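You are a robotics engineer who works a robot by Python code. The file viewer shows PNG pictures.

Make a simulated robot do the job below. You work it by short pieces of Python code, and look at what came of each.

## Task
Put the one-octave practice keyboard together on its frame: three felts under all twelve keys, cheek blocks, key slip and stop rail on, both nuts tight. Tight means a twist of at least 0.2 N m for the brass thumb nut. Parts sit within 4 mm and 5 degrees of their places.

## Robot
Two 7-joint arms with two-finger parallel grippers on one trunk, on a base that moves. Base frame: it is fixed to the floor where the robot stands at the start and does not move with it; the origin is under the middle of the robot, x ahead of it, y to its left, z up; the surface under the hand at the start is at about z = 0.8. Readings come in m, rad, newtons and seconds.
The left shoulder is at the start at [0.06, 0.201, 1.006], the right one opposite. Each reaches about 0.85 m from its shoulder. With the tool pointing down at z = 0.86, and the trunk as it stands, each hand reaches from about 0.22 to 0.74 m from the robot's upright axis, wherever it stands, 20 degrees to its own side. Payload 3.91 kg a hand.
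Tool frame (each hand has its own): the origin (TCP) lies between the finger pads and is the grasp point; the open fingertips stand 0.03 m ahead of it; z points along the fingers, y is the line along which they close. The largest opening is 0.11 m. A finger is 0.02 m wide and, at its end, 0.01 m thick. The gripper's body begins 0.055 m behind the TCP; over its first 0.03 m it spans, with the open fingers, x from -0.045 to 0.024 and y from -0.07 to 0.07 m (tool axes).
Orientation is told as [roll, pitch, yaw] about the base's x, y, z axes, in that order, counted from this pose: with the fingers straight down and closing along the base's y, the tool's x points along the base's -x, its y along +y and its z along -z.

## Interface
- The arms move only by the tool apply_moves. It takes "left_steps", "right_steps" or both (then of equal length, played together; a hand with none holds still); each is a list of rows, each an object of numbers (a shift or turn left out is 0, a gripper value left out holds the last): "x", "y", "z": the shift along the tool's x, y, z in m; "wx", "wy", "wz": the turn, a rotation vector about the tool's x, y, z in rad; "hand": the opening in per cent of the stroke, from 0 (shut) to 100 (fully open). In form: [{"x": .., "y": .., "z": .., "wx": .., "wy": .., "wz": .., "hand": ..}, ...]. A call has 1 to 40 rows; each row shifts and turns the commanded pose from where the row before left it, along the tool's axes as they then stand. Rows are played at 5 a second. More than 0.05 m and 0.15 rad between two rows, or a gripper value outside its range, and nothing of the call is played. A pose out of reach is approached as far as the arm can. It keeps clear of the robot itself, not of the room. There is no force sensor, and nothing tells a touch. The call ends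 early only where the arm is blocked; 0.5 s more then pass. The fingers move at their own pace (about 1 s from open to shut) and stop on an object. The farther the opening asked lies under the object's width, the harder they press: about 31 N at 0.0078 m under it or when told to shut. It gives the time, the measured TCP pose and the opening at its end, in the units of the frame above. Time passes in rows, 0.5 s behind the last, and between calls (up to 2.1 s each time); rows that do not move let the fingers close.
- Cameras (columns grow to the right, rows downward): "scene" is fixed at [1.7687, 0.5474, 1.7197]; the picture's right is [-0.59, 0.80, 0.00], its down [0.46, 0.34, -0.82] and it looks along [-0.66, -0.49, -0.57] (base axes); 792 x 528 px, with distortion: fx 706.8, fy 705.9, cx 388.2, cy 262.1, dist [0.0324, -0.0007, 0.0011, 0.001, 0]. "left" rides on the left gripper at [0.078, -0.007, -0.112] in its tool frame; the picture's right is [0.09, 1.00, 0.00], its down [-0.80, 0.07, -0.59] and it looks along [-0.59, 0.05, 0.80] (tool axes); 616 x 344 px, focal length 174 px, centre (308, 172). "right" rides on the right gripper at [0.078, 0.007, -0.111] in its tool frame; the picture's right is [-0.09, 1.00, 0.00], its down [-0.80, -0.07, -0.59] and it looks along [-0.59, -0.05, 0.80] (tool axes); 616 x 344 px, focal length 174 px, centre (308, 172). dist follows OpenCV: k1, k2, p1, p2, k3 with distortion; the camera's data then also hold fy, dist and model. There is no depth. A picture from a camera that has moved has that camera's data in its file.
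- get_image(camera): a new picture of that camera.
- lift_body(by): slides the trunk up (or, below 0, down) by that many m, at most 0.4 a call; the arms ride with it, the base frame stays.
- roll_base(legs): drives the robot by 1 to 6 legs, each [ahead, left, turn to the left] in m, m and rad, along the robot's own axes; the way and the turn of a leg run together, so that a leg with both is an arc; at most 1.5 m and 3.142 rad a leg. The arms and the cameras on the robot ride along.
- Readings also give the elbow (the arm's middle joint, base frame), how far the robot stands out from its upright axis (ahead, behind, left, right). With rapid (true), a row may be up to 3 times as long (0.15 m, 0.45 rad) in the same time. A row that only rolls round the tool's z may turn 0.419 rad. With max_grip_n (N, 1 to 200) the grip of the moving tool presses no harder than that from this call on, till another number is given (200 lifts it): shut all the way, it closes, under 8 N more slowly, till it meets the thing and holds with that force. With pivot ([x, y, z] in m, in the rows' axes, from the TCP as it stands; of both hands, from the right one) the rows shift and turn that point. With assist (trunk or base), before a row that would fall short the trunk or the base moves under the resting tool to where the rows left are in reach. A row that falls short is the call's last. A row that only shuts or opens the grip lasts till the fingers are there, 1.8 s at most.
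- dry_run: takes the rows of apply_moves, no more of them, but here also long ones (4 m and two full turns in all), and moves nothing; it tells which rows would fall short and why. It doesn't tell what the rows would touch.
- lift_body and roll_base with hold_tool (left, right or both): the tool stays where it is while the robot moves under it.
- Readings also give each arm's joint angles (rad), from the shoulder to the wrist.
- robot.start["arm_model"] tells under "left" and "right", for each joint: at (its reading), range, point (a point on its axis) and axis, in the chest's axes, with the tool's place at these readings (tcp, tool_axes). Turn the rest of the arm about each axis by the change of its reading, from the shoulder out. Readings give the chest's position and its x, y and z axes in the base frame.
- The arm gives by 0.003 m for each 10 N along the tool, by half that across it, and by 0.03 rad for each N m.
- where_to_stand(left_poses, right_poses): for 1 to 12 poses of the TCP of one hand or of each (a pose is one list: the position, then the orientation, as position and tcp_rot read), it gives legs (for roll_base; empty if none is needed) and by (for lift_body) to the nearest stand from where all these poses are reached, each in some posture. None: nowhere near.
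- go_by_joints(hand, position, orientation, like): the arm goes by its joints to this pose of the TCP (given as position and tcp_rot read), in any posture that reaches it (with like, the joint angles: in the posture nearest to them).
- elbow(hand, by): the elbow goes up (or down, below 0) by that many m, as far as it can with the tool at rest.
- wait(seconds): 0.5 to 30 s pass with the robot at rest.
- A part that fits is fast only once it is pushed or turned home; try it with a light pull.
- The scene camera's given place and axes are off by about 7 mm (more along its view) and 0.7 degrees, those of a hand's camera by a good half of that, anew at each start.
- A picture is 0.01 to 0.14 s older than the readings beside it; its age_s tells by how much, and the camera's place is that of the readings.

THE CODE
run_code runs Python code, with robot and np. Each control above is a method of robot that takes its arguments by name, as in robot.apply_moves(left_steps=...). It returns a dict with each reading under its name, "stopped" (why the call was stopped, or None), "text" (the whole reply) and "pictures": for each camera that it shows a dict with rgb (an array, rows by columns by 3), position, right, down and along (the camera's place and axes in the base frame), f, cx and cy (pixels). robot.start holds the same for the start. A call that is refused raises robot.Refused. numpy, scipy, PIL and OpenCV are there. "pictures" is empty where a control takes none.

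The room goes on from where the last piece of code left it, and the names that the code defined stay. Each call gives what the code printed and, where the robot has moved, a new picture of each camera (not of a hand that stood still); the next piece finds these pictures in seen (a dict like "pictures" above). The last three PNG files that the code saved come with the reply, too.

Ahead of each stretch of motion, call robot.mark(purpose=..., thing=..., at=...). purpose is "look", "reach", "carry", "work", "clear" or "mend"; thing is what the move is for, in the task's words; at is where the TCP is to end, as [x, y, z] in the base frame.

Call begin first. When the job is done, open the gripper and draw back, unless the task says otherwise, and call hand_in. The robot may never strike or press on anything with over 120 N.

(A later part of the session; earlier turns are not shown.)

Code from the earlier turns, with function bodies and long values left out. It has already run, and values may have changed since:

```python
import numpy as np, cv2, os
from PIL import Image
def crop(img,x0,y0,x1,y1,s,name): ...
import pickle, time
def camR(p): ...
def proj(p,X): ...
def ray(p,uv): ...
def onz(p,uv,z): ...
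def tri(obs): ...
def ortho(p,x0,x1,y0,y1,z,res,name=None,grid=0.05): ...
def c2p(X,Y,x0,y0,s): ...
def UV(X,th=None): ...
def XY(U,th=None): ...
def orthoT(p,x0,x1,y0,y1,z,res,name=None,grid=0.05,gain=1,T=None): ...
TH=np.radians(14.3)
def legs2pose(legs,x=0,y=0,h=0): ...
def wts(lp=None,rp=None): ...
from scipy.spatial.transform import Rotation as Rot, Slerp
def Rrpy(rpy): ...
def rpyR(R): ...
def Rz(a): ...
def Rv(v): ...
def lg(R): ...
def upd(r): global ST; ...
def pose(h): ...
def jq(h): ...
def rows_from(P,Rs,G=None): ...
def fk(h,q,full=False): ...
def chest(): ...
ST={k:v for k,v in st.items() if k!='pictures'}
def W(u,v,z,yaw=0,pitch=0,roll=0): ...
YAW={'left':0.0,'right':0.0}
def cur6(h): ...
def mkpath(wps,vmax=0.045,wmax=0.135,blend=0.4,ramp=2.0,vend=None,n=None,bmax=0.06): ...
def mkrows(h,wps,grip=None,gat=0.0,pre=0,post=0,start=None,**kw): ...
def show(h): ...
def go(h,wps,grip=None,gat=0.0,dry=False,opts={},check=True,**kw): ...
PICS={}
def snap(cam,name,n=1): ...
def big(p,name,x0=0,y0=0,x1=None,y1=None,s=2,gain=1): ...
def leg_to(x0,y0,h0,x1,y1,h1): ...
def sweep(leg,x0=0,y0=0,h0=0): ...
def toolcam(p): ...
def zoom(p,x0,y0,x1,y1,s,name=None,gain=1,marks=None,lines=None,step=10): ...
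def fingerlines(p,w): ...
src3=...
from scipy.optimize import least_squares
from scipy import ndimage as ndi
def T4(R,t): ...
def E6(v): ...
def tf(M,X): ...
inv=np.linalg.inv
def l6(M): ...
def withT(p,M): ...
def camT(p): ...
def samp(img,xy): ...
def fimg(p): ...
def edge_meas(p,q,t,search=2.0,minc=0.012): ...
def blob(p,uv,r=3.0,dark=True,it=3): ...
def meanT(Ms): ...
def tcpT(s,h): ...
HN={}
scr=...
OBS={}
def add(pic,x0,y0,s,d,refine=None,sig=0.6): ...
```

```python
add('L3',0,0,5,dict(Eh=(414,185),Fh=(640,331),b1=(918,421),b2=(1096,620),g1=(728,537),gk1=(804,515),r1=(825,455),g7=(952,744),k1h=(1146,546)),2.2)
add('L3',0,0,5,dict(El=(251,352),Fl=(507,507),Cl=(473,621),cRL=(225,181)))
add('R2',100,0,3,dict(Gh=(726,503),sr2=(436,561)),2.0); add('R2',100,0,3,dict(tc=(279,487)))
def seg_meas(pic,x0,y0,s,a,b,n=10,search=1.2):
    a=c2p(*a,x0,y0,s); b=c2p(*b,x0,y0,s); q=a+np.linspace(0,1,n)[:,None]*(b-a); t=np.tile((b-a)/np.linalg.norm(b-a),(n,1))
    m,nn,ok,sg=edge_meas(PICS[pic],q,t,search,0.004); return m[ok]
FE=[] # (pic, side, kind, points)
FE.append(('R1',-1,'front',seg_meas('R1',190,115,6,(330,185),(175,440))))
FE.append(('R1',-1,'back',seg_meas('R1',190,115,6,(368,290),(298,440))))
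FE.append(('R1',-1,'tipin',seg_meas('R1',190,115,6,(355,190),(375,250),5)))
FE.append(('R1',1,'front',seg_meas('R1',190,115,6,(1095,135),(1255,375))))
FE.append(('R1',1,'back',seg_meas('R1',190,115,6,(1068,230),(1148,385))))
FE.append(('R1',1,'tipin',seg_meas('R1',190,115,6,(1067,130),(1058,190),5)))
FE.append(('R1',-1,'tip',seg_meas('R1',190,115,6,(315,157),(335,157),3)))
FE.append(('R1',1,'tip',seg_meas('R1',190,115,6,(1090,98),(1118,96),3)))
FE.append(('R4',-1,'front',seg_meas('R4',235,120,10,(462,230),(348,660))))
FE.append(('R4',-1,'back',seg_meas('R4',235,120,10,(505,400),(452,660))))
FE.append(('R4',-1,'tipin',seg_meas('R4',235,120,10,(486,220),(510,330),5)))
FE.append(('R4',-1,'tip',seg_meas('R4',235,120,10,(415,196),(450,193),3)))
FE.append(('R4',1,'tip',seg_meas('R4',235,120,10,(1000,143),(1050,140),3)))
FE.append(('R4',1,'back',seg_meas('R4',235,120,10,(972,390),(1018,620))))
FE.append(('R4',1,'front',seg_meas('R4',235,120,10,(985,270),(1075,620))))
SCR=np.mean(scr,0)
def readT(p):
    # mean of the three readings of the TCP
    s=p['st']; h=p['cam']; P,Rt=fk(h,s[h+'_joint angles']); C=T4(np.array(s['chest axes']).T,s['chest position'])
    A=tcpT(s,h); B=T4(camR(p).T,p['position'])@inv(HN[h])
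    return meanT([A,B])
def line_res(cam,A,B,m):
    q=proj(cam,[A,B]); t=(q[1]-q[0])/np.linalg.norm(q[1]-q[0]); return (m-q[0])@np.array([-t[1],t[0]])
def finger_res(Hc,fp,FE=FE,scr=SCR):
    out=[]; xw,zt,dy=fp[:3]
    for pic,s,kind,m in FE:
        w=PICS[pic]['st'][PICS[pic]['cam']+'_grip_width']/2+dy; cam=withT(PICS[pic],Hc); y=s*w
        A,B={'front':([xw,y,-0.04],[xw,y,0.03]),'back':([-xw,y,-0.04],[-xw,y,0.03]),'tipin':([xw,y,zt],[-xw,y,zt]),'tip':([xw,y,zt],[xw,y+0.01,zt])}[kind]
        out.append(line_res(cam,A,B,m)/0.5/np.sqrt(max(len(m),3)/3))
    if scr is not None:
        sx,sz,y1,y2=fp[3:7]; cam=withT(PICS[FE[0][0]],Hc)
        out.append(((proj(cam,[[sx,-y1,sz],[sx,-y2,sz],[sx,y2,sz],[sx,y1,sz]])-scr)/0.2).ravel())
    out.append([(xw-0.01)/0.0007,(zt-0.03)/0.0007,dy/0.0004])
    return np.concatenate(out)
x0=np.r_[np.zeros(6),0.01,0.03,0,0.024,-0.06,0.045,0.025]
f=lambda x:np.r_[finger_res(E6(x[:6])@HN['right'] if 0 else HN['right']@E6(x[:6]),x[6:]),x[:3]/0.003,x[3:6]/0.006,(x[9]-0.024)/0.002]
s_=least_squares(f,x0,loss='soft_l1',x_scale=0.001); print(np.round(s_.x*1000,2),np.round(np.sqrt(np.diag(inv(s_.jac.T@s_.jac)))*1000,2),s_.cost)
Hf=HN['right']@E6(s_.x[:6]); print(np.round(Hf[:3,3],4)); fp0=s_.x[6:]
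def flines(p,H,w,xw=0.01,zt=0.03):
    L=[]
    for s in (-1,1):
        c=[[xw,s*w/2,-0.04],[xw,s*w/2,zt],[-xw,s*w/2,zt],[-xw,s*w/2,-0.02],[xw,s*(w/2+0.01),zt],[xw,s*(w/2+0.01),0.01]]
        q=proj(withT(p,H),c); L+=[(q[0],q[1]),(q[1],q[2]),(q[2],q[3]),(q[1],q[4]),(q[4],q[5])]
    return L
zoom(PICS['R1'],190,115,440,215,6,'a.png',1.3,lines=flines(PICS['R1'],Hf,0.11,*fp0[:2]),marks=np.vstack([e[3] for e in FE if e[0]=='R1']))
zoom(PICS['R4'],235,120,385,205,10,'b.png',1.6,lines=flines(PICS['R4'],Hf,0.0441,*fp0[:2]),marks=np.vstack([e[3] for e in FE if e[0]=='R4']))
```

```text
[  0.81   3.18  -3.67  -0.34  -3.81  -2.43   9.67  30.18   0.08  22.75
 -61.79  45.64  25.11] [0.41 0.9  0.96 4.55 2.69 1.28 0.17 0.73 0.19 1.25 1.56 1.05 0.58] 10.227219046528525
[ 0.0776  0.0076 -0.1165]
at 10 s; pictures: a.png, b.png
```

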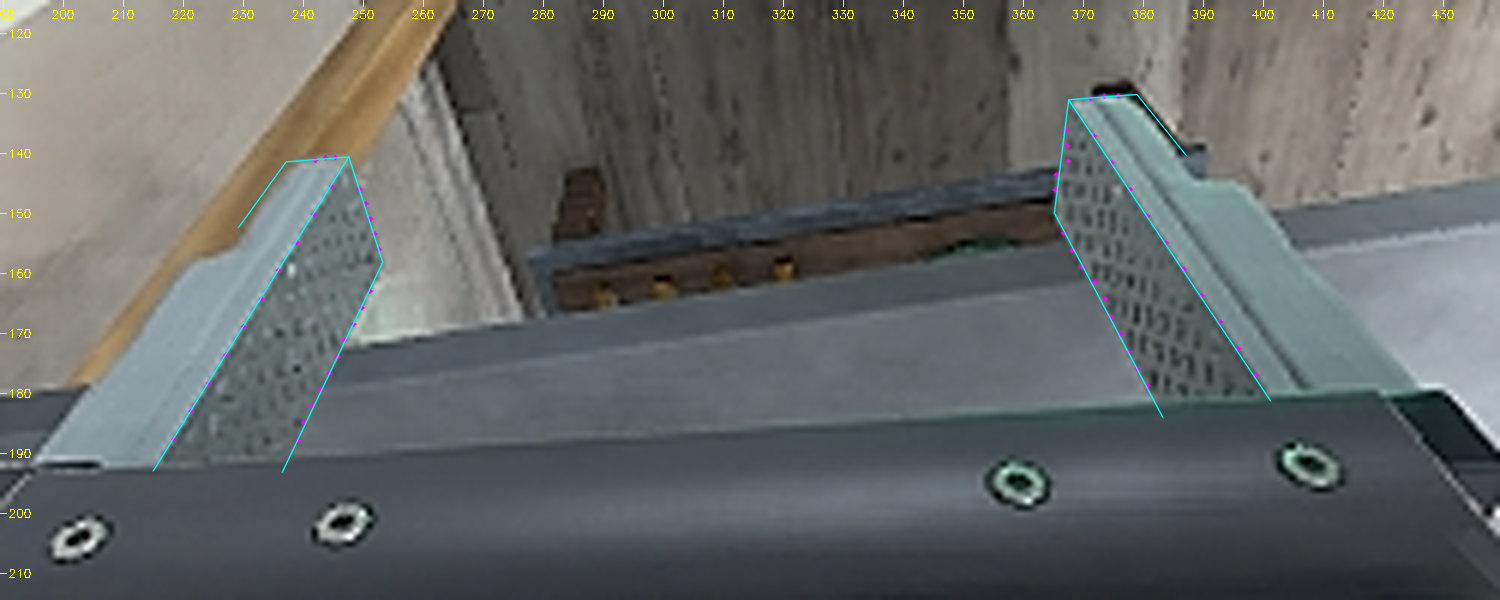

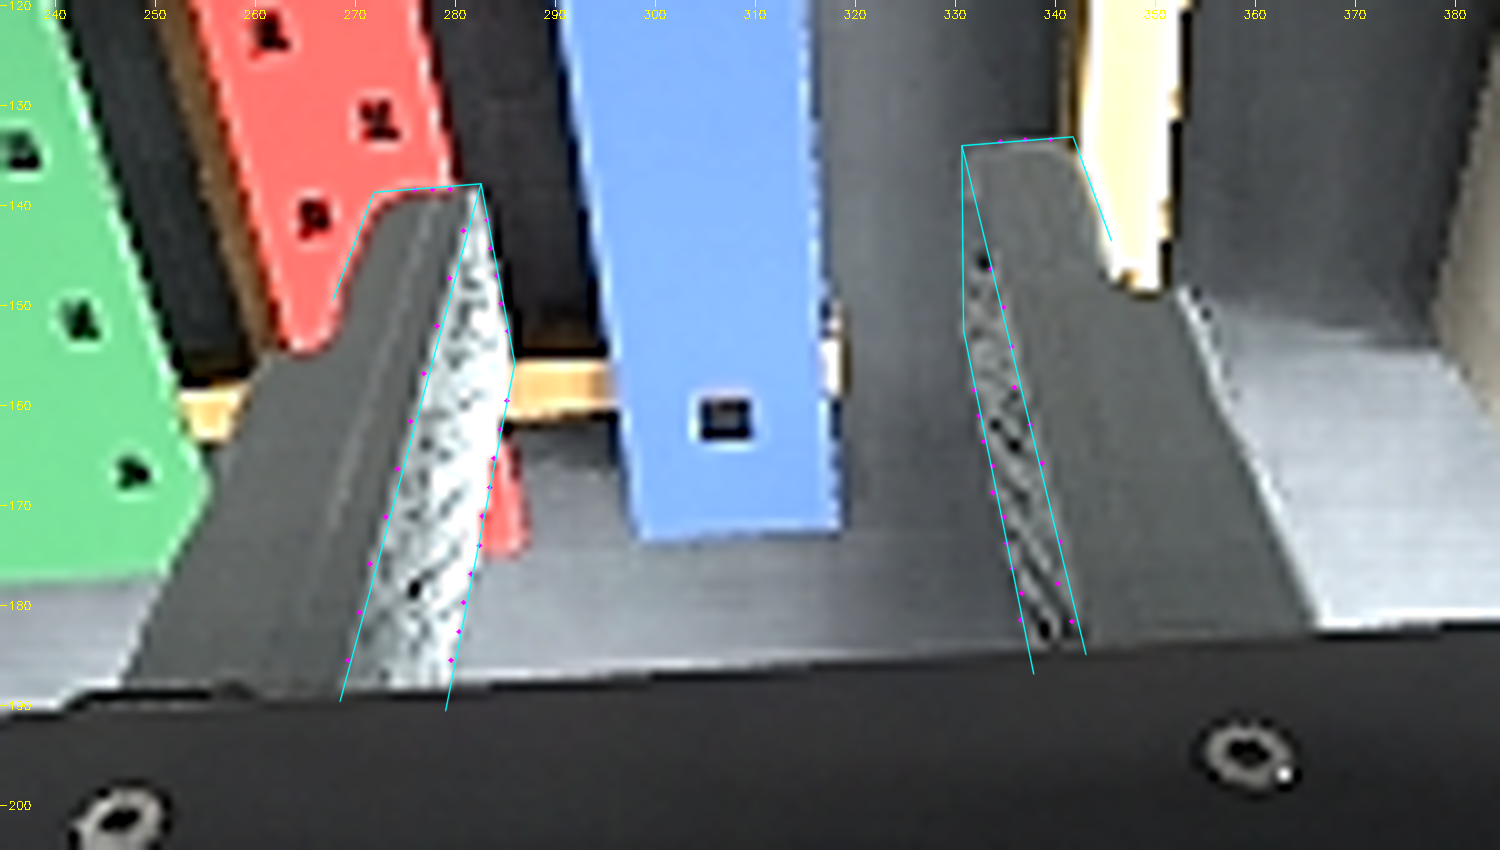

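```python
def run_ba(OBS,extra=None):
    pts=sorted({k for _,k in OBS if sum(1 for (a,b) in OBS if b==k)>=2})
    pics=sorted({a for a,_ in OBS if a[0]!='S'})
    RT={a:readT(PICS[a]) for a in pics}
    X0={k:tri([(PICS[a],OBS[a,b][0]) for (a,b) in OBS if b==k])[0] for k in pts}
    ST0=camT(PICS['S0']); stand0={'R0','R1','R2','L0'}
    def unpack(x):
        d=dict(Hr=HN['right']@E6(x[0:6]),Hl=HN['left']@E6(x[6:12]),S=ST0@E6(x[12:18]),odo=E6([x[18],x[19],0,0,0,x[20]]),fp=x[21:28]); i=28
        d['tcp']={}
        for a in pics:
            d['tcp'][a]=(d['odo'] if a in stand0 else np.eye(4))@RT[a]@E6(x[i:i+6]); i+=6
        d['X']={k:X0[k]+x[i+3*j:i+3*j+3] for j,k in enumerate(pts)}
        d['cams']={a:withT(PICS[a],d['tcp'][a]@(d['Hr'] if a[0]=='R' else d['Hl'])) for a in pics}; d['cams']['S0']=withT(PICS['S0'],d['S'])
        return d
    grp={a:[k for (b,k) in OBS if b==a and k in pts] for a in pics+['S0']}
    def f(x,rep=False):
        d=unpack(x); out=[]
        for a,ks in grp.items():
            e=proj(d['cams'][a],[d['X'][k] for k in ks])-np.array([OBS[a,k][0] for k in ks])
            if rep: print(a,'rms %.2f'%np.sqrt((e**2).mean()),[(k,np.round(v,1).tolist()) for k,v in zip(ks,e) if np.abs(v).max()>0.8])
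            out.append((e/np.array([OBS[a,k][1] for k in ks])[:,None]).ravel())
        out+= [finger_res(d['Hr'],d['fp']),[(d['fp'][3]-0.024)/0.002],x[0:3]/0.003,x[3:6]/0.005,x[6:9]/0.003,x[9:12]/0.005,x[12:15]/0.008,x[15:18]/0.01,x[18:20]/0.004,[x[20]/0.004]]
        for j in range(len(pics)): out+=[x[28+6*j:31+6*j]/0.0007,x[31+6*j:34+6*j]/0.0015]
        Z=lambda ks,s:(lambda z:(z-z.mean())/s)(np.array([d['X'][k][2] for k in ks if k in d['X']]))
        out+=[Z(['b1','b2','g1','g7','gk1','gk5','g5','r1'],0.0005),Z(['Eh','Fh','Dh','Gh','Ah','k1h'],0.0005),Z(['cRR','cRL','cFL','sbR','sbL'],0.0007),Z(['El','Fl','Dl','Cl','Gl','Al'],0.0005),Z(['n1','n2'],0.0005),Z(['stR','stL'],0.0005),Z(['bpR','bpL'],0.0005)]
        return np.concatenate(out)
    x0=np.zeros(28+6*len(pics)+3*len(pts)); x0[21:28]=fp0
    s=least_squares(f,x0,loss='soft_l1',x_scale=0.001); f(s.x,True)
    sd=np.sqrt(np.diag(inv(s.jac.T@s.jac)))
    print(np.round(s.x[:28]*1000,1)); print(np.round(sd[:28]*1000,1))
    return unpack(s.x)
t0=time.time(); BA=run_ba(OBS); print(time.time()-t0)
for k,v in BA['X'].items(): print(k,np.round(UV(v),4))
print(BA['Hr'][:3,3])
```

```text
L0 rms 0.14 []
L3 rms 0.23 []
R0 rms 0.31 []
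R1 rms 0.38 []
R2 rms 0.07 []
R3 rms 0.17 []
R4 rms 0.27 [('g7', [-0.1, -1.0])]
S0 rms 0.19 []
[  0.6   3.7  -4.2   1.6  -2.5  -2.7   1.4  -0.5  10.3   1.3   2.    2.2
   6.    0.7  10.1  -3.8   0.4  -2.9  -0.4   1.4   1.1   9.7  30.    0.1
  23.2 -62.8  45.3  24.9]
[0.3 0.7 0.9 2.9 1.9 1.2 1.7 1.9 2.1 3.2 2.8 2.5 4.3 3.5 4.8 2.4 2.9 1.8
 2.2 2.4 2.8 0.2 0.7 0.2 1.  1.3 0.9 0.5]
12.312800645828247
Ah [ 0.4538 -0.7006  0.8172]
Al [ 0.5974 -0.7025  0.8192]
Cl [ 1.0662 -0.112   0.8191]
Dh [ 0.9452 -0.5431  0.8172]
Dl [ 1.0876 -0.5424  0.8191]
Eh [ 0.8657 -0.2305  0.8171]
El [ 1.0084 -0.2353  0.8191]
Fh [ 0.8358 -0.1488  0.817 ]
Fl [ 0.978  -0.1362  0.8192]
Gh [ 0.3553 -0.3621  0.8173]
Gl [ 0.3849 -0.2222  0.819 ]
b1 [ 0.7537 -0.0554  0.8147]
b2 [0.7536 0.0652 0.8146]
bpL [ 0.9138 -0.3312  0.8273]
bpR [ 0.9145 -0.4512  0.8272]
cFL [ 0.5909 -0.2788  0.8105]
cRL [ 0.9442 -0.2755  0.8106]
cRR [ 0.9464 -0.5051  0.8105]
ch1 [ 0.526  -0.3835  0.845 ]
ch2 [ 0.5626 -0.5603  0.8455]
g1 [ 0.8945 -0.0699  0.8145]
g5 [0.8942 0.0267 0.8145]
g7 [0.8942 0.0813 0.8148]
gk1 [ 0.8467 -0.0561  0.8146]
gk5 [0.8464 0.0669 0.8147]
k1h [0.6931 0.047  0.8176]
k2h [ 0.4328 -0.2974  0.8171]
n1 [ 1.0192 -0.4819  0.8122]
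n2 [ 1.0726 -0.6291  0.8118]
r1 [ 0.8086 -0.07    0.8146]
sbL [ 0.8206 -0.2922  0.811 ]
sbR [ 0.821  -0.4896  0.811 ]
sr2 [ 0.3811 -0.6469  0.8115]
stL [ 0.8177 -0.2934  0.88  ]
stR [ 0.8198 -0.4901  0.8803]
tc [ 0.2808 -0.763   0.7992]
[ 0.07748099  0.00737808 -0.11722542]
at 10 s; pictures: none, as the robot has not moved
```

```python
src4=r'''
HE={'right':BA['Hr'].copy(),'left':BA['Hl'].copy()}; TS=BA['S'].copy()
TUV=T4(Rz(TH),[0,0,0])
def P6(u,v,z,yaw=0,pitch=0,roll=0): return TUV@T4(Rot.from_euler('xyz',[roll,pitch,yaw]).as_matrix(),[u,v,z])
def unP6(M):
    A=inv(TUV)@M; e=Rot.from_matrix(A[:3,:3]).as_euler('xyz'); return np.r_[A[:3,3],e[2],e[1],e[0]]
def bedges(b,which='tvb',skip=''):
    x0,x1,y0,y1,z0,z1=b; E=[]; X,Y,Z=np.eye(3)
    for tag,z,n in (('t',z1,Z),('b',z0,-Z)):
        if tag in which:
            for nm,e in (('y',([x0,y0,z],[x1,y0,z],n,-Y)),('Y',([x0,y1,z],[x1,y1,z],n,Y)),('x',([x0,y0,z],[x0,y1,z],n,-X)),('X',([x1,y0,z],[x1,y1,z],n,X))):
                if nm not in skip: E.append(e)
    if 'v' in which:
        for x,nx,a in ((x0,-X,'x'),(x1,X,'X')):
            for y,ny,c in ((y0,-Y,'y'),(y1,Y,'Y')):
                if a not in skip and c not in skip: E.append(([x,y,z0],[x,y,z1],nx,ny))
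    return E
def hedges(x,y,z,a,b=None):
    return [(A,B,np.array([0,0,1.]),np.array([0,0,1.])) for A,B,_,_ in bedges((x-a/2,x+a/2,y-(b or a)/2,y+(b or a)/2,z,z),'t')]
def obj(T,boxes,edges=(),cyl=()): return dict(T=T,boxes=list(boxes),edges=list(edges),cyl=list(cyl))
def hand_obj(T,w):
    B=[]
    for s in (-1,1):
        y=sorted([s*w/2,s*(w/2+0.0105)]); B.append((-0.0105,0.0105,y[0],y[1],-0.06,0.0305))
        y=sorted([s*w/2,s*(w/2+0.016)]); B.append((-0.0105,0.0105,y[0],y[1],-0.06,0.009))
    B+=[(-0.045,0.0255,-0.072,0.072,-0.085,-0.054),(-0.045,0.032,-0.066,0.066,-0.125,-0.075)]
    return obj(T,B)
def occluded(C,X,objs,eps=0.0004):
    occ=np.zeros(len(X),bool)
    for o in objs:
        Ti=inv(o['T']); c=tf(Ti,C); d=tf(Ti,X)-c; d[np.abs(d)<1e-9]=1e-9
        for b in o['boxes']:
            lo=np.array(b[0::2])+eps; hi=np.array(b[1::2])-eps
            t1=(lo-c)/d; t2=(hi-c)/d; tn=np.minimum(t1,t2).max(1); tx=np.maximum(t1,t2).min(1)
            occ|=(tn<tx)&(tn<0.998)&(tx>0)
    return occ
def cyl_edges(o,C):
    c=tf(inv(o['T']),C); E=[]
    for x,y,z0,z1,r in o['cyl']:
        d=np.array([c[0]-x,c[1]-y]); d/=np.linalg.norm(d); n=np.array([-d[1],d[0]])
        for s in (-1,1): E.append(([x+s*r*n[0],y+s*r*n[1],z0],[x+s*r*n[0],y+s*r*n[1],z1],np.r_[d,0],np.r_[-d,0]))
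    return E
def alledges(o,C): return o['edges']+cyl_edges(o,C)
def samples(cam,objs,names,step=3.0,near=2.2,margin=1.5):
    C=cam['position']; H,Wd=cam['rgb'].shape[:2]; S=[]
    for nm in names:
        o=objs[nm]; c=tf(inv(o['T']),C)
        for j,(A,B,n1,n2) in enumerate(alledges(o,C)):
            A=np.array(A,float); B=np.array(B,float); v1=(c-A)@n1>0; v2=(c-A)@n2>0
            if not(v1 or v2): continue
            ss=np.linspace(0,1,400); Xs=tf(o['T'],A+ss[:,None]*(B-A)); ok=(Xs-C)@cam['R'][2]>0.03
            if ok.sum()<3: continue
            ss=ss[ok]; q=proj(cam,Xs[ok]); al=np.r_[0,np.cumsum(np.linalg.norm(np.diff(q,axis=0),axis=1))]
            if al[-1]<2*margin+0.3: continue
            n=min(max(1,int((al[-1]-2*margin)/step)+1),600); a=np.linspace(margin,al[-1]-margin,n) if n>1 else np.array([al[-1]/2])
            s=np.interp(a,al,ss); X=tf(o['T'],A+s[:,None]*(B-A)); q=proj(cam,X); t=proj(cam,tf(o['T'],A+(s[:,None]+1e-3)*(B-A)))-q; t/=np.linalg.norm(t,axis=1,keepdims=True)
            for i in np.where((q[:,0]>3)&(q[:,0]<Wd-4)&(q[:,1]>3)&(q[:,1]<H-4))[0]: S.append((nm,j,s[i],X[i],q[i],t[i],v1!=v2))
    if not S: return S
    X=np.array([a[3] for a in S]); q=np.array([a[4] for a in S]); t=np.array([a[5] for a in S])
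    own=np.array([a[0] for a in S]); occ=occluded(C,X,objs.values())
    dist=np.linalg.norm(X-C,axis=1)
    for du in ((2.5,0),(-2.5,0),(0,2.5),(0,-2.5)):
        Xo=C+ray(cam,q+du)*(dist[:,None]-0.002)
        for nm,o in objs.items():
            m=own!=nm
            if m.any() and o.get('halo',nm.startswith('hand')): occ[m]|=occluded(C,Xo[m],[o])
    S=[a for a,k in zip(S,occ) if not k]
    if not S or not near: return S
    q=np.array([a[4] for a in S]); t=np.array([a[5] for a in S]); idn=np.array([hash((a[0],a[1])) for a in S]); sil=np.array([a[6] for a in S])
    D=q[:,None]-q[None]; al=np.abs((D*t[:,None]).sum(2)); pe=np.abs(D[...,0]*t[:,None,1]-D[...,1]*t[:,None,0])
    cl=(al<step*0.7)&(pe<near)&(pe>0.45)&(np.abs(t@t.T)>0.85)&(idn[:,None]!=idn[None])
    return [a for a,k in zip(S,cl.any(1)) if not k]
def efit(build,P0,prior,pics,names,searches=(2.5,1.6,1.2),sig=0.35,pts=None,verbose=True,near=2.2,minc=0.012,extra=None,step=3.0):
    # build(P)-> {pic:(cam,objs)}
    keys=list(prior); sd=np.array([prior[k][1] if isinstance(prior[k],tuple) else prior[k] for k in keys]); mu=np.array([prior[k][0] if isinstance(prior[k],tuple) else P0[k] for k in keys],float)
    P=dict(P0); mk=lambda x:{**P0,**dict(zip(keys,mu+x*sd))}; x=(np.array([P0[k] for k in keys])-mu)/sd
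    for sr in searches:
        sc=build(mk(x)); M=[]
        for pc in pics:
            cam,objs=sc[pc]; S=samples(cam,objs,[n for n in (names[pc] if isinstance(names,dict) else names) if n in objs],near=near,step=step)
            if not S: continue
            fimg(PICS[pc]); m,n,ok,sg=edge_meas(PICS[pc],np.array([a[4] for a in S]),np.array([a[5] for a in S]),sr,minc)
            for nm in {a[0] for a in S}:
                I=[i for i,a in enumerate(S) if a[0]==nm and ok[i]]
                if not I: continue
                J=np.array([S[i][1] for i in I]); cnt=np.bincount(J)[J]
                w=np.clip(sg[I]/0.05,0.3,1)/np.sqrt(np.maximum(1,cnt/5))/sig
                M.append((pc,nm,J,np.array([S[i][2] for i in I]),m[I],n[I],w))
        def res(x,raw=False):
            Pm=mk(x); sc=build(Pm); out=[]; rr=[]
            for pc,nm,J,s,m,n,w in M:
                cam,objs=sc[pc]; o=objs[nm]; E=alledges(o,cam['position']); A=np.array([e[0] for e in E],float)[J]; B=np.array([e[1] for e in E],float)[J]
                e=((proj(cam,tf(o['T'],A+s[:,None]*(B-A)))-m)*n).sum(1); rr.append(e)
                out.append(np.sign(e)*0.6*np.sqrt(np.log1p((e/0.6)**2))*w)
            if raw: return rr
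            if pts is not None: out.append(pts(Pm,sc))
            if extra is not None: out.append(extra(Pm))
            return np.concatenate(out+[x])
        s_=least_squares(res,x,method='lm',diff_step=None,max_nfev=25*(len(x)+1)); x=s_.x
    P=mk(x); SD=dict(zip(keys,np.sqrt(np.diag(inv(s_.jac.T@s_.jac)))*sd))
    if verbose:
        print(' '.join('%s/%s n%d %.2fpx'%(m[0],m[1],len(e),np.sqrt(np.mean(np.minimum(e**2,1)))) for m,e in zip(M,res(x,True))))
    global LASTM; LASTM=M
    return P,SD
def overlay(pc,cam,objs,names,x0,y0,x1,y1,s,name,gain=1,dots=False):
    S=samples(cam,objs,[n for n in names if n in objs],step=1.6,near=0,margin=0.2)
    L=[(a[4]-a[5]*0.35,a[4]+a[5]*0.35) for a in S]
    mk=np.vstack([m[4] for m in LASTM if m[0]==pc]) if dots and any(m[0]==pc for m in LASTM) else None
    return zoom(PICS[pc],x0,y0,x1,y1,s,name,gain,marks=mk,lines=L,step=20)
def pp(P,SD,keys=None): print('  '.join('%s %.1f±%.1f'%(k,P[k]*1000,SD[k]*1000) for k in (keys or SD)))
WH=[0,2,4,5,7,9,11]; BL=[1,3,6,8,10]
def slot(i,P): return (5.5-i)*P['pitch']
def frame_obj(P,cyl=True,felts=()):
    b=(P['bx0'],P['bx1'],-P['bw'],P['bw'],0,P['bt'])
    rs=[(P[k+'x0'],P[k+'x1'],-P['rw'],P['rw'],P['bt'],P[k+'z']) for k in 'fmk']
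    E=bedges(b,'tb')
    for k,r in zip('fmk',rs):
        if k not in felts: E+=bedges(r,'t')
    C=[(P['sx'],s*P['sy'],P['bt']+0.004,P['sz']-0.002,P['sr']) for s in (-1,1)] if cyl else []
    return obj(P6(P['fu'],P['fv'],P['fz'],P['fyaw']),[b]+rs,E,C)
'''
exec(src4)
FP=dict(fu=0.768,fv=-0.3912,fz=0.7995,fyaw=np.radians(0.3),bx0=-0.177,bx1=0.177,bw=0.114,bt=0.011,rw=0.0825,fx0=-0.148,fx1=-0.075,fz_=0,mx0=-0.010,mx1=0.022,mz=0.025,kx0=0.126,kx1=0.164,kz=0.022,sx=0.052,sy=0.0985,sz=0.0805,sr=0.0025,pitch=0.01375)
# rename: front rail top is 'fz' in the rails' scheme, so the frame's height gets another key
src4=src4.replace("P['fv'],P['fz'],P['fyaw']","P['fv'],P['tz'],P['fyaw']"); exec(src4)
FP['tz']=0.7995; FP['fz']=0.014
for k in ('R3','S0'):
    cam=BA['cams'][k]; o={'fr':frame_obj(FP)}
    if k=='R3': o['hand']=hand_obj(BA['tcp'][k],0.11); overlay(k,cam,o,['fr'],110,0,360,160,6,'a.png')
    else: overlay(k,cam,o,['fr'],265,230,455,380,8,'b.png')
```

```text
at 10 s; pictures: a.png, b.png
```

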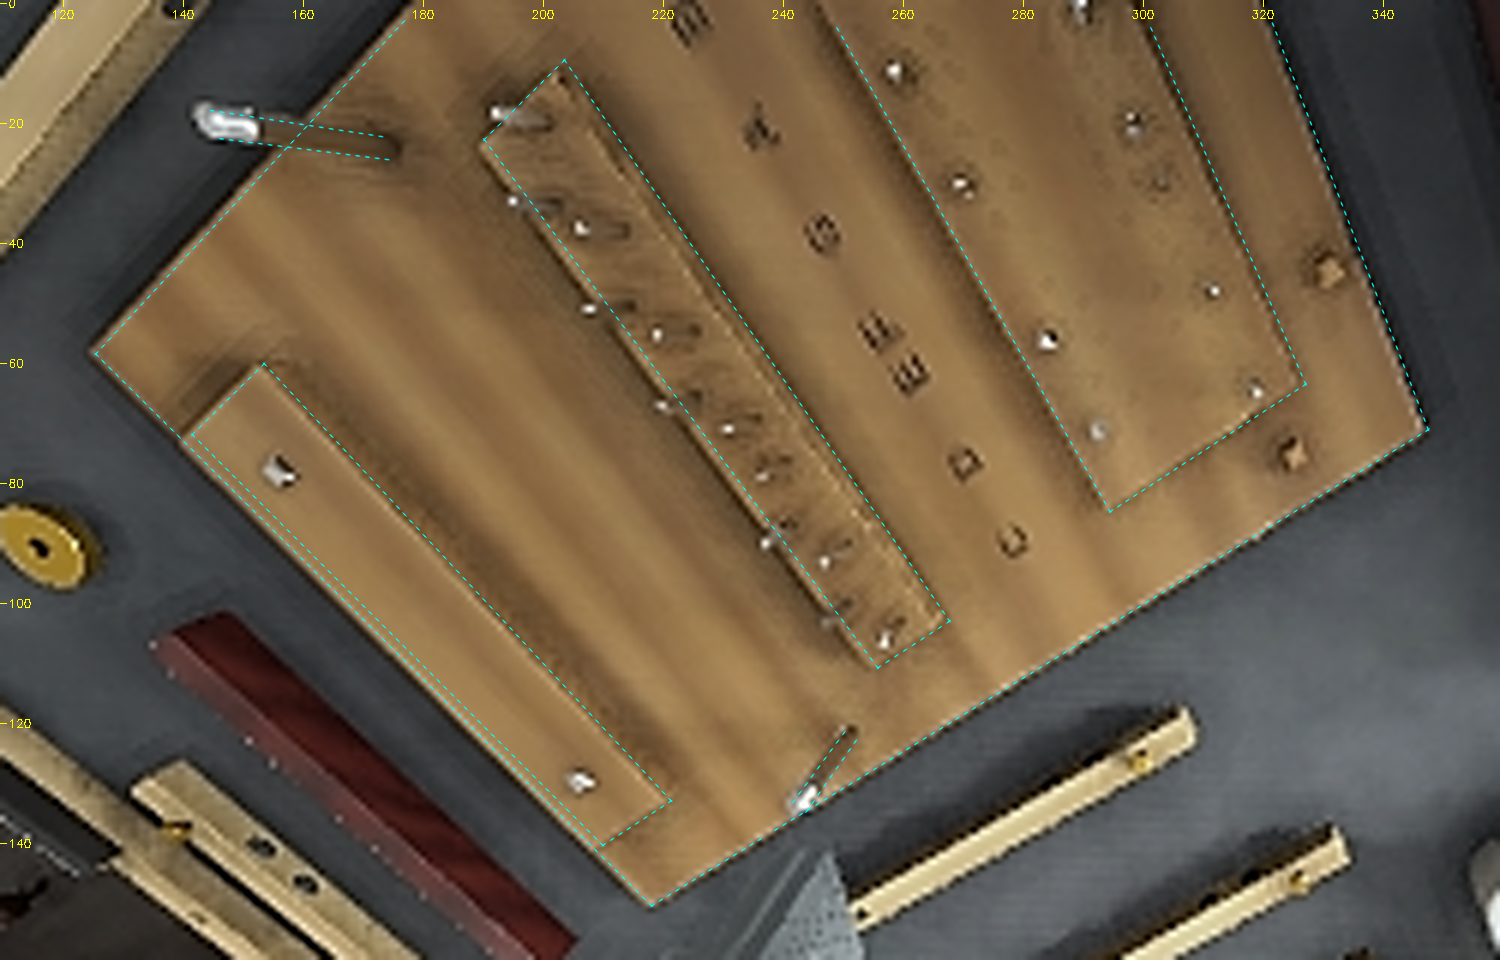

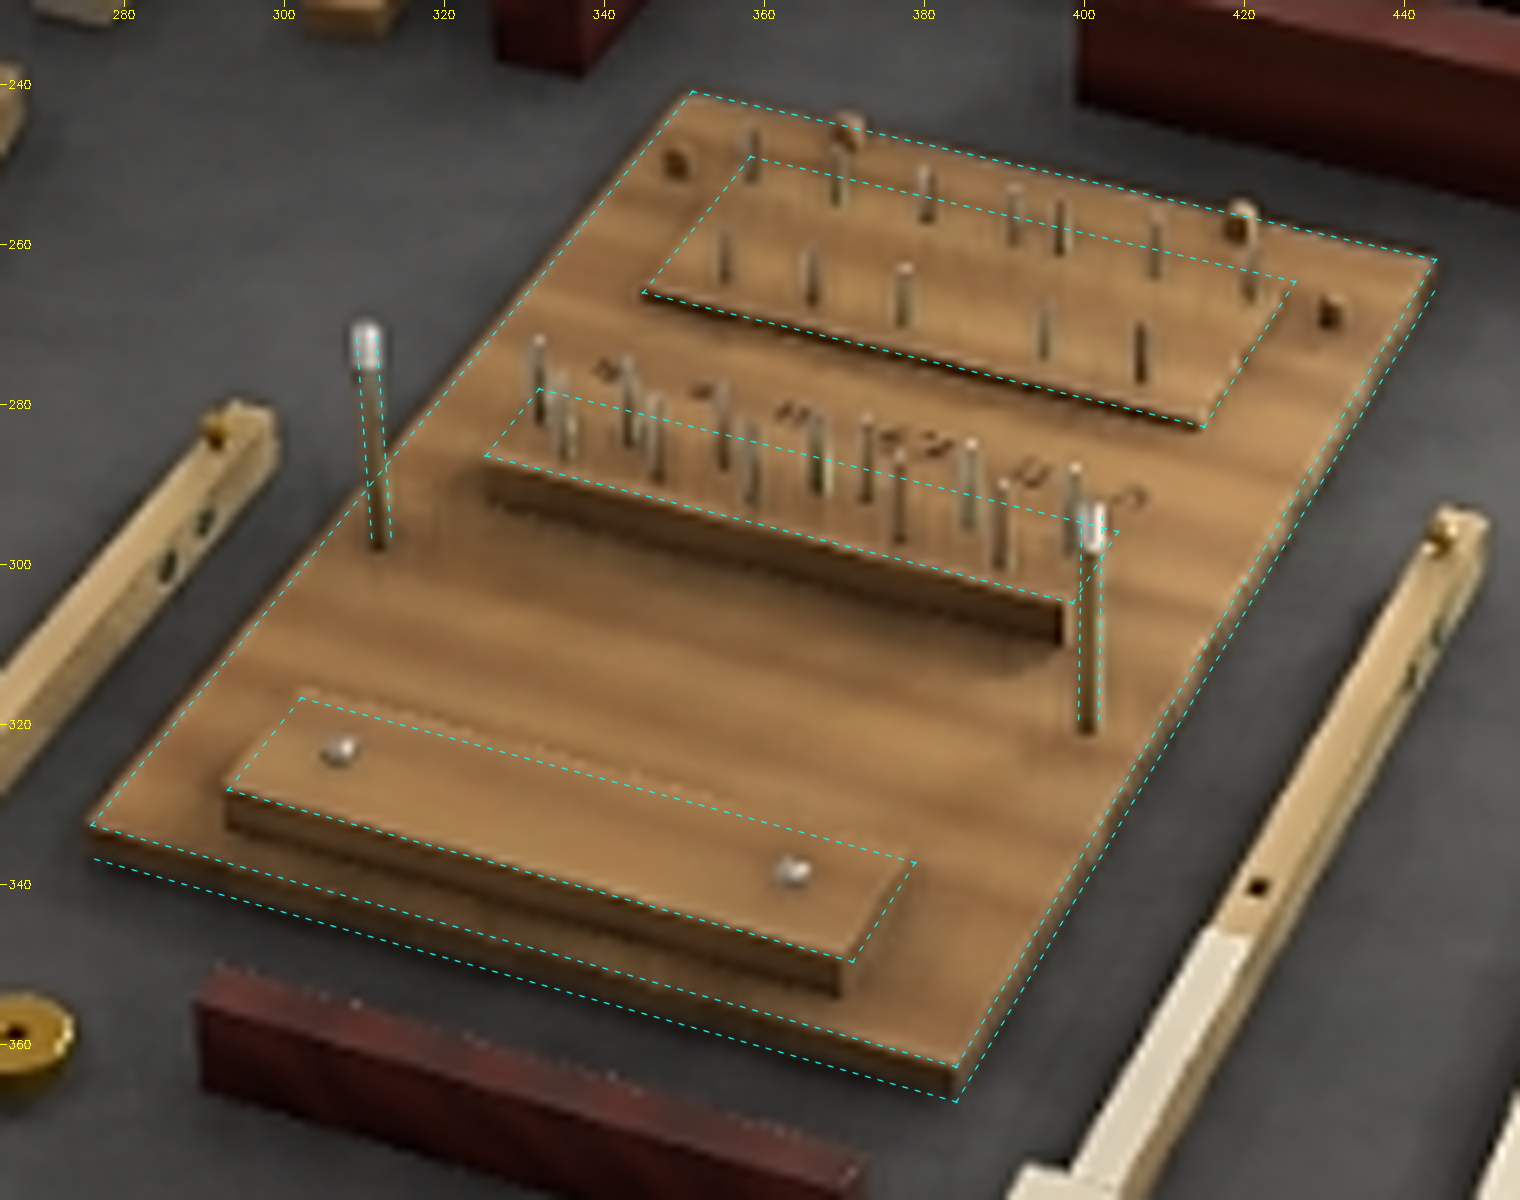

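```python
FP.update(pbw=0.002,pbb=0.014,pfw=-0.139,pfb=-0.091,pbz=0.050,pfz=0.032,pfzb=0.032,kpx=0.146,kpy=0.06,kpz=0.028,cdx=-0.138,cdz=0.019,sdx=-0.168,sdy=0.06,sdz=0.021)
def fpts(P):
    D={}
    for i in range(12):
        w=i in WH; y=slot(i,P); xb=P['pbw'] if w else P['pbb']; xf=P['pfw'] if w else P['pfb']
        D['bt%d'%i]=[xb,y,P['pbz']]; D['bb%d'%i]=[xb,y,P['mz']]; D['ft%d'%i]=[xf,y,P['pfz'] if w else P['pfzb']]; D['fb%d'%i]=[xf,y,P['fz']]
    for s,n in ((1,'L'),(-1,'R')):
        D['kp'+n]=[P['kpx'],s*P['kpy'],P['kpz']]; D['st'+n]=[P['sx'],s*P['sy'],P['sz']]; D['sb'+n]=[P['sx'],s*P['sy'],P['bt']]
        D['cd'+n]=[P['cdx'],s*P['sy'],P['cdz']]; D['sd'+n]=[P['sdx'],s*P['sdy'],P['sdz']]; D['cb'+n]=[P['cdx'],s*P['sy'],P['bt']+0.002]
    return D
PO={}
def padd(pic,x0,y0,s,d): PO.setdefault(pic,{}).update({k:c2p(*v,x0,y0,s) for k,v in d.items()})
padd('R3',110,0,6,dict(bt0=(885,638),bt2=(825,560),bt4=(763,473),bt5=(728,428),bt7=(657,333),bt9=(581,227),bt11=(498,113),bt1=(828,622),bt3=(767,541),bt6=(662,405),bt8=(589,308),bt10=(513,201),
 ft0=(1256,391),ft2=(1214,290),ft4=(1160,183),ft5=(1133,124),ft7=(1082,10),ft1=(1098,432),ft3=(1048,340),ft6=(961,184),ft8=(895,70),cdL=(1293,453),sdL=(1328,268),kpR=(278,472),kpL=(580,782),stR=(207,118),stL=(800,803)))
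padd('S0',265,230,8,dict(bt11=(539,340),bt9=(627,360),bt7=(722,385),bt4=(868,418),bt2=(970,443),bt0=(1075,467),bb11=(540,425),bb9=(629,448),bb7=(723,470),bb5=(817,495),bb4=(866,503),bb2=(968,530),
 bt10=(563,372),bt8=(655,398),bt6=(752,423),bt3=(899,455),bt1=(1004,483),bb10=(566,460),bb8=(657,485),bb6=(753,507),bb3=(899,545),bb1=(1001,572),
 ft10=(724,230),ft8=(812,247),ft6=(905,267),ft3=(1045,303),ft1=(1141,322),fb10=(725,285),fb8=(812,308),fb6=(904,328),fb3=(1044,360),fb1=(1140,383),
 ft11=(752,128),ft9=(837,148),ft7=(926,166),ft5=(1014,187),ft4=(1061,197),ft2=(1156,218),fb11=(752,183),fb9=(837,206),fb7=(927,222),fb5=(1014,246),fb4=(1060,255),fb2=(1155,278),fb0=(1250,300),
 sdR=(851,120),sdL=(1243,208),cbR=(676,165),cbL=(1329,317),kpR=(340,747),kpL=(794,868),stR=(367,328),stL=(1093,508)))
def ptsres(pics):
    def f(P,sc):
        D=fpts(P); out=[np.zeros(0)]
        for pc in pics:
            if pc not in PO: continue
            cam,objs=sc[pc]; ks=list(PO[pc]); out.append(((proj(cam,tf(objs['fr']['T'],[D[k] for k in ks]))-np.array([PO[pc][k] for k in ks]))/0.6).ravel())
        return np.concatenate(out)
    return f
def d6(P,n): return E6(np.array([P.get(n+str(i),0.0) for i in range(6)]))
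def pri6(n,a,b): return {n+str(i):(0.0,a if i<3 else b) for i in range(6)}
def build(P):
    fr=frame_obj(P); T=BA['tcp']['R3']@d6(P,'R3_')
    return {'R3':(withT(PICS['R3'],T@HE['right']),{'fr':fr,'hand':hand_obj(T,0.11)}),'S0':(withT(PICS['S0'],TS@d6(P,'S_')),{'fr':fr})}
pr={k:0.003 for k in FP if k not in('tz','bx0','fyaw','pitch')}; pr.update(fyaw=0.01,pitch=0.0003,tz=0.0005,**pri6('R3_',0.0004,0.001),**pri6('S_',0.0005,0.0003))
P0={**FP,**{k:0.0 for k in pr if k not in FP}}
t0=time.time(); P1,SD=efit(build,P0,pr,['R3','S0'],['fr'],searches=(2.0,1.3),pts=ptsres(['R3','S0'])); print(time.time()-t0); pp(P1,SD)
FP={k:P1[k] for k in FP}
# felts
FT=dict(fl=0.0822,gw=0.0345,rdw=0.0145,blw=0.0165,ft=0.003,gh1=-0.0245,gh2=0.0235,rh1=-0.006,rh2=0.006,hs=0.005,bhs=0.008)
def felt_obj(kind,T,P,holes=True):
    # frame axes as mounted: x to the rear, y to the left; origin at the centre of the top face
    w={'g':P['gw'],'r':P['rdw'],'b':P['blw']}[kind]; b=(-w,w,-P['fl'],P['fl'],-P['ft'],0); E=bedges(b,'t')
    if holes:
        if kind=='b':
            for s in (-1,1): E+=hedges(0,s*P['kpy'],0,P['bhs'])
        else:
            for i in range(12): E+=hedges(P[kind+'h1'] if i in WH else P[kind+'h2'],slot(i,P),0,P['hs'])
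    return obj(T,[b],E)
FQ=dict(gu=0.870,gv=0.0055,ru=0.8025,rv=0.0055,bu=0.7537,bv=0.005,gy=0.0,ry=0.0,by=0.0,z=0.8146)
def build(P):
    o={k:felt_obj(k,P6(P[k+'u'],P[k+'v'],P['z'],np.pi+P[k+'y']),P) for k in 'grb'}; T=BA['tcp']['R4']@d6(P,'R4_')
    return {'R4':(withT(PICS['R4'],T@HE['right']),{**o,'hand':hand_obj(T,0.0441)}),'S0':(withT(PICS['S0'],TS@d6(P,'S_')),o)}
pr={k:0.002 for k in {**FT,**FQ} if k!='ft'}; pr.update(gy=0.02,ry=0.02,by=0.02,z=0.0005,pitch=0.0002,kpy=0.001,**pri6('R4_',0.0004,0.001),**pri6('S_',0.0005,0.0003))
P0={**FP,**FT,**FQ,**{k:0.0 for k in pr if '_' in k}}
P2,SD=efit(build,P0,pr,['R4','S0'],['g','r','b'],searches=(2.0,1.3)); pp(P2,SD)
sc=build(P2); overlay('R4',*sc['R4'],'grb',150,35,340,190,8,'a.png')
```

```text
R3/fr n384 0.23px S0/fr n336 0.41px
3.082520008087158
fu 769.0±0.5  fv -392.2±0.4  fz 13.9±0.6  bx1 177.1±0.5  bw 114.7±0.2  bt 10.4±0.6  rw 82.0±0.1  fx0 -147.0±0.4  fx1 -75.8±0.4  fz_ 0.0±3.0  mx0 -10.2±0.4  mx1 23.3±0.4  mz 23.8±0.6  kx0 124.1±0.5  kx1 166.0±0.5  kz 24.4±0.6  sx 50.3±0.4  sy 98.3±0.2  sz 79.5±0.9  sr 2.7±0.1  pbw 2.3±0.4  pbb 14.3±0.5  pfw -135.0±0.4  pfb -87.4±0.5  pbz 51.4±0.6  pfz 33.5±0.9  pfzb 33.2±0.9  kpx 144.7±0.8  kpy 60.2±0.5  kpz 27.3±0.9  cdx -137.2±0.9  cdz 18.6±2.8  sdx -168.0±0.9  sdy 60.0±0.7  sdz 19.6±1.3  fyaw 6.7±0.9  pitch 13.6±0.0  tz 800.0±0.4  R3_0 0.1±0.4  R3_1 0.1±0.4  R3_2 0.2±0.4  R3_3 -0.2±0.9  R3_4 0.9±0.9  R3_5 0.3±0.8  S_0 -0.0±0.4  S_1 0.2±0.4  S_2 -0.1±0.5  S_3 -0.0±0.3  S_4 -0.0±0.3  S_5 -0.0±0.3
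R4/r n104 0.28px R4/g n144 0.29px R4/b n112 0.23px S0/r n65 0.16px S0/g n78 0.31px S0/b n68 0.15px
fl 82.1±0.1  gw 34.5±0.1  rdw 14.3±0.1  blw 16.0±0.1  gh1 -24.5±0.2  gh2 23.4±0.2  rh1 -6.1±0.2  rh2 5.9±0.2  hs 5.0±0.1  bhs 8.2±0.2  gu 869.8±0.4  gv 5.2±0.4  ru 802.3±0.4  rv 5.2±0.4  bu 753.8±0.4  bv 4.9±0.4  gy -0.5±2.3  ry 0.8±2.6  by 0.8±2.3  z 814.8±0.4  pitch 13.6±0.0  kpy 60.1±0.2  R4_0 0.0±0.3  R4_1 -0.1±0.4  R4_2 0.3±0.3  R4_3 -0.3±1.0  R4_4 -0.6±1.0  R4_5 0.1±0.9  S_0 0.1±0.4  S_1 -0.2±0.4  S_2 -0.1±0.5  S_3 0.1±0.3  S_4 0.1±0.3  S_5 -0.0±0.3
at 10 s; pictures: a.png
```

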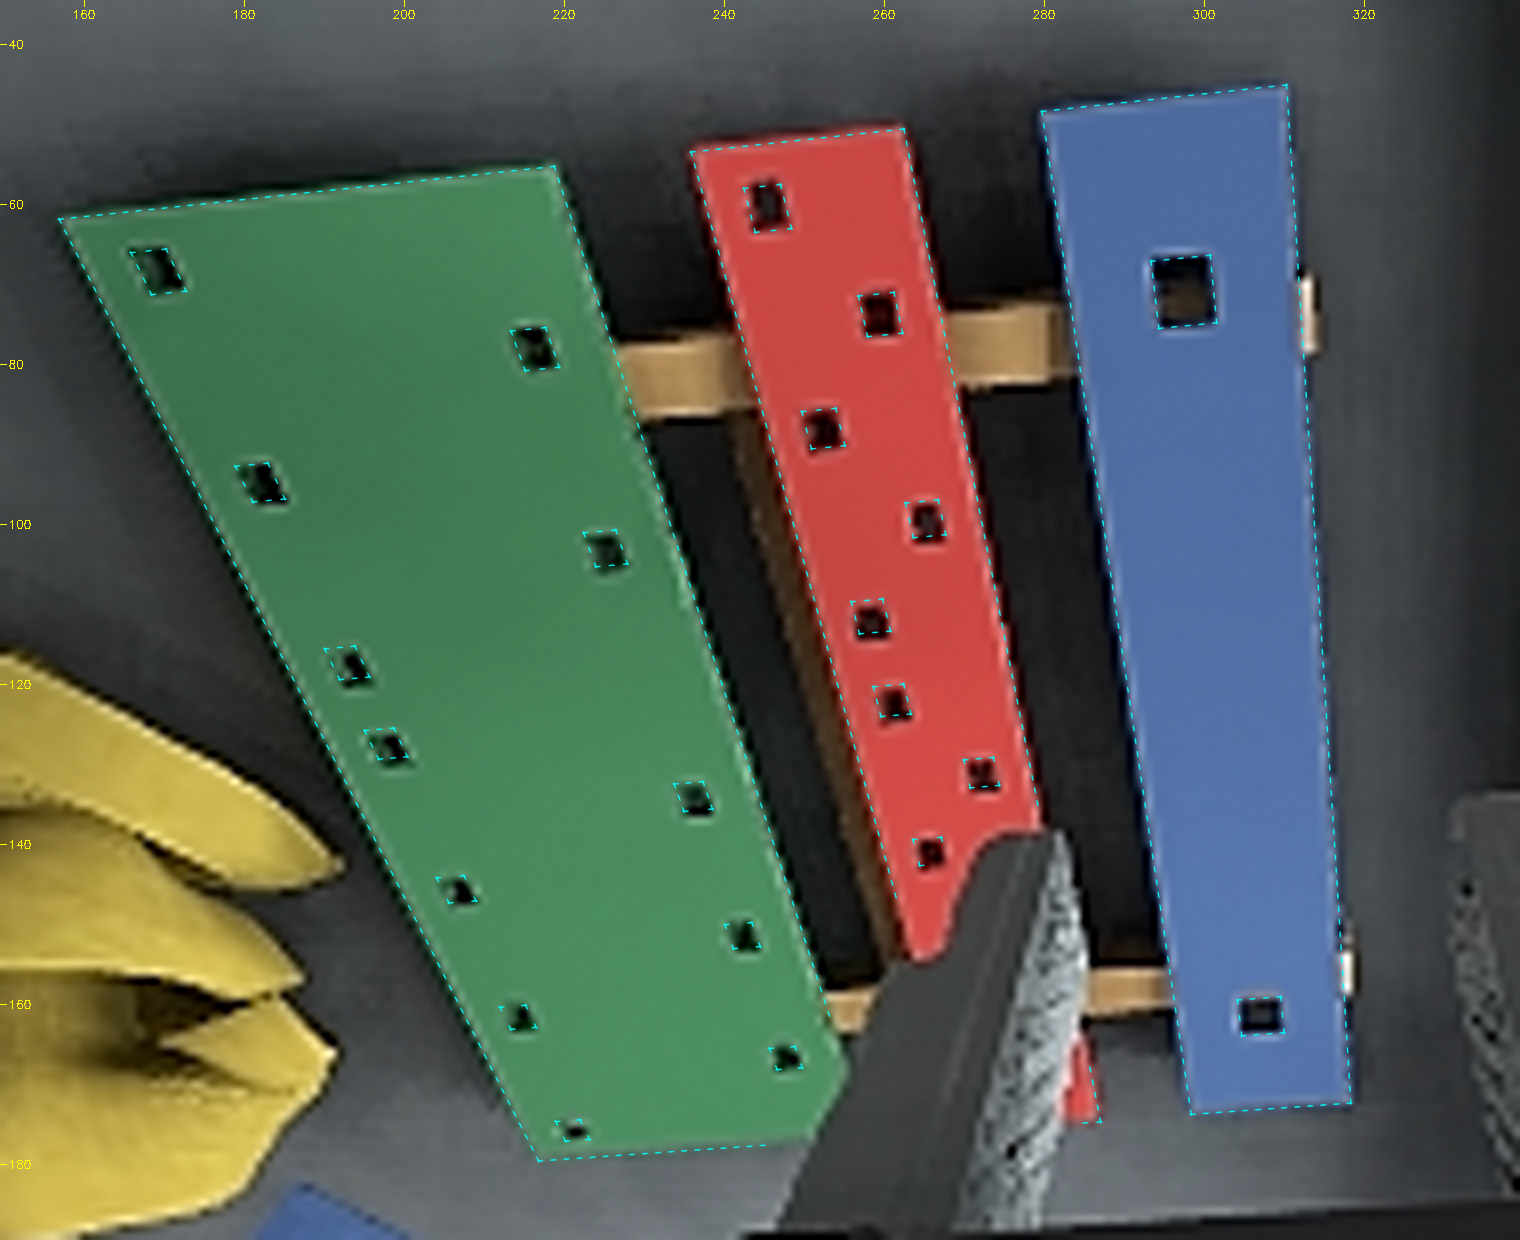

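```python
FT={k:P2[k] for k in FT}; FQ={k:P2[k] for k in FQ}; FP['kpy']=0.060; FP['pitch']=(FP['pitch']+P2['pitch'])/2; print(FP['pitch'])
src5=r'''
def T2w(T,yawref):
    r=rpyR(T[:3,:3]); r[2]+=2*np.pi*np.round((yawref-r[2])/(2*np.pi)); return np.r_[T[:3,3],r]
def w2T(w): return T4(Rrpy(w[3:]),w[:3])
def fmtT(T):
    w=T2w(T,TH); return '(%.4f %.4f %.4f) r%.2f p%.2f y%.2f'%(*UV(w[:3]),*np.degrees([w[3],w[4],w[5]-TH]))
def rowT(r): return E6(np.array([r.get(k,0.0) for k in ('x','y','z','wx','wy','wz')]))
def play(h,rows,opts={},check=True):
    assert len(rows)<=40,len(rows)
    if check:
        r=robot.dry_run(**{h+'_steps':rows},**{k:v for k,v in opts.items() if k in('pivot',)})
        if 'every row is in reach' not in r['text']: print('DRY',len(rows),r['text']); raise RuntimeError('not in reach')
    r=upd(robot.apply_moves(**{h+'_steps':rows},**opts))
    D=np.eye(4)
    for q in rows: D=D@rowT(q)
    CMD[h]=CMD[h]@D; EST[h]=EST[h]@D
    if r['stopped'] or 'short' in r['text']: print('STOPPED',r['stopped'],r['text'][-300:])
    return r
def mv(h,wps,grip=None,gat=0.0,opts={},dry=False,head=[],tail=[],**kw):
    rows,Q=mkrows(h,wps,grip,gat,start=T2w(EST[h],YAW[h]),**kw); rows=list(head)+rows+list(tail)
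    if dry:
        print(len(rows),robot.dry_run(**{h+'_steps':rows})['text']); return
    r=play(h,rows,opts); YAW[h]=Q[-1,5]; show(h); return r
def grip(h,w,N=None,n=1):
    r=play(h,[dict(hand=float(w/0.11*100))]+[dict(x=0.0)]*(n-1),{'max_grip_n':N} if N else {},check=False); show(h); return r
def mark(purpose,thing,w): robot.mark(purpose=purpose,thing=thing,at=[round(float(x),4) for x in w[:3]])
NP=[10]
def look(h='right',n=3):
    NP[0]+=1; k=h[0].upper()+str(NP[0]); p=snap(h,k,n); p['cx']=307.5; p['cy']=171.5; p['read']=ODO@readT(p); p['est']=EST[h].copy(); p['cmd']=CMD[h].copy(); p['w']=ST[h+'_grip_width']; return k
def scene(n=3):
    NP[0]+=1; k='S'+str(NP[0]); p=snap('scene',k,n); return k
def scam(k): return withT(PICS[k],TS)
def prior_T(k): return meanT([PICS[k]['read'],PICS[k]['est']])
def accept(k,T):
    p=PICS[k]; p['T']=T; EST[p['cam']]=T.copy()
    print(k,'vis',fmtT(T),'| read-vis',np.round(l6(inv(T)@p['read'])*1000,1),'pred-vis',np.round(l6(inv(T)@p['est'])*1000,1))
def locate(k,world,held=None,P0={},prior={},names=None,sp=0.0012,sr=0.002,searches=(3.0,1.6,1.2),**kw):
    # world(P)->objs in the world; held(P,T)->objs riding with the tool
    p=PICS[k]; T0=prior_T(k); h=p['cam']
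    def build(P):
        T=T0@d6(P,'c'); o=dict(world(P)); o['hand']=hand_obj(T,p['w'])
        if held: o.update(held(P,T))
        return {k:(withT(p,T@HE[h]),o)}
    pr={**prior,**pri6('c',sp,sr)}; Q0={**P0,**{'c%d'%i:0.0 for i in range(6)}}
    names=names or [n for n in build(Q0)[k][1] if n!='hand']
    P,SD=efit(build,Q0,pr,[k],names,searches=searches,**kw)
    p['sc']=build(P)[k]; p['names']=names
    return P,SD,T0@d6(P,'c')
def ov(k,x0=150,y0=0,x1=450,y1=200,s=5,name='a.png',gain=1,dots=False): overlay(k,*PICS[k]['sc'],PICS[k]['names'],x0,y0,x1,y1,s,name,gain,dots)
'''
exec(src5)
ODO=np.eye(4)
EST={'right':BA['tcp']['R4']@d6(P2,'R4_'),'left':BA['tcp']['L3']}; CMD={k:v.copy() for k,v in EST.items()}
print(fmtT(EST['right']))
tg=W(FQ['bu'],FQ['bv'],0.8395,90)
mark('reach','blue back felt',tg)
mv('right',[W(FQ['bu'],FQ['bv'],0.875,90),tg],grip=0.040,vmax=0.025)
k=look()
rack=lambda P,ks='grb':{n:felt_obj(n,P6(FQ[n+'u'],FQ[n+'v'],FQ['z'],np.pi+FQ[n+'y']),{**FP,**FT}) for n in ks}
P,SD,T=locate(k,rack); pp(P,SD); accept(k,T); ov(k,100,0,450,200,4)
```

```text
0.013623652845566343
(0.7477 -0.0012 0.9190) r0.26 p0.05 y89.99
right t=11.8 uvz=(0.7547 0.0050 0.8401) roll -0.06 pitch -0.17 yaw 89.98 grip 0.0397 elbow [ 0.668 -0.174  1.29 ] q [ 0.12  0.98 -0.11  1.45 -0.4   0.68 -0.46]
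R11/r n128 0.36px R11/g n171 0.47px R11/b n126 0.29px
c0 -0.0±0.1  c1 -0.4±0.1  c2 -1.3±0.2  c3 2.5±1.3  c4 0.7±1.4  c5 2.1±0.7
R11 vis (0.7549 0.0049 0.8413) r-0.19 p-0.00 y89.87 | read-vis [ 0.  -0.3  0.9 -1.8 -1.4 -1.8] pred-vis [ 0.   1.2  1.8 -3.3  0.  -2.3]
at 12 s; pictures: scene, right, a.png
```

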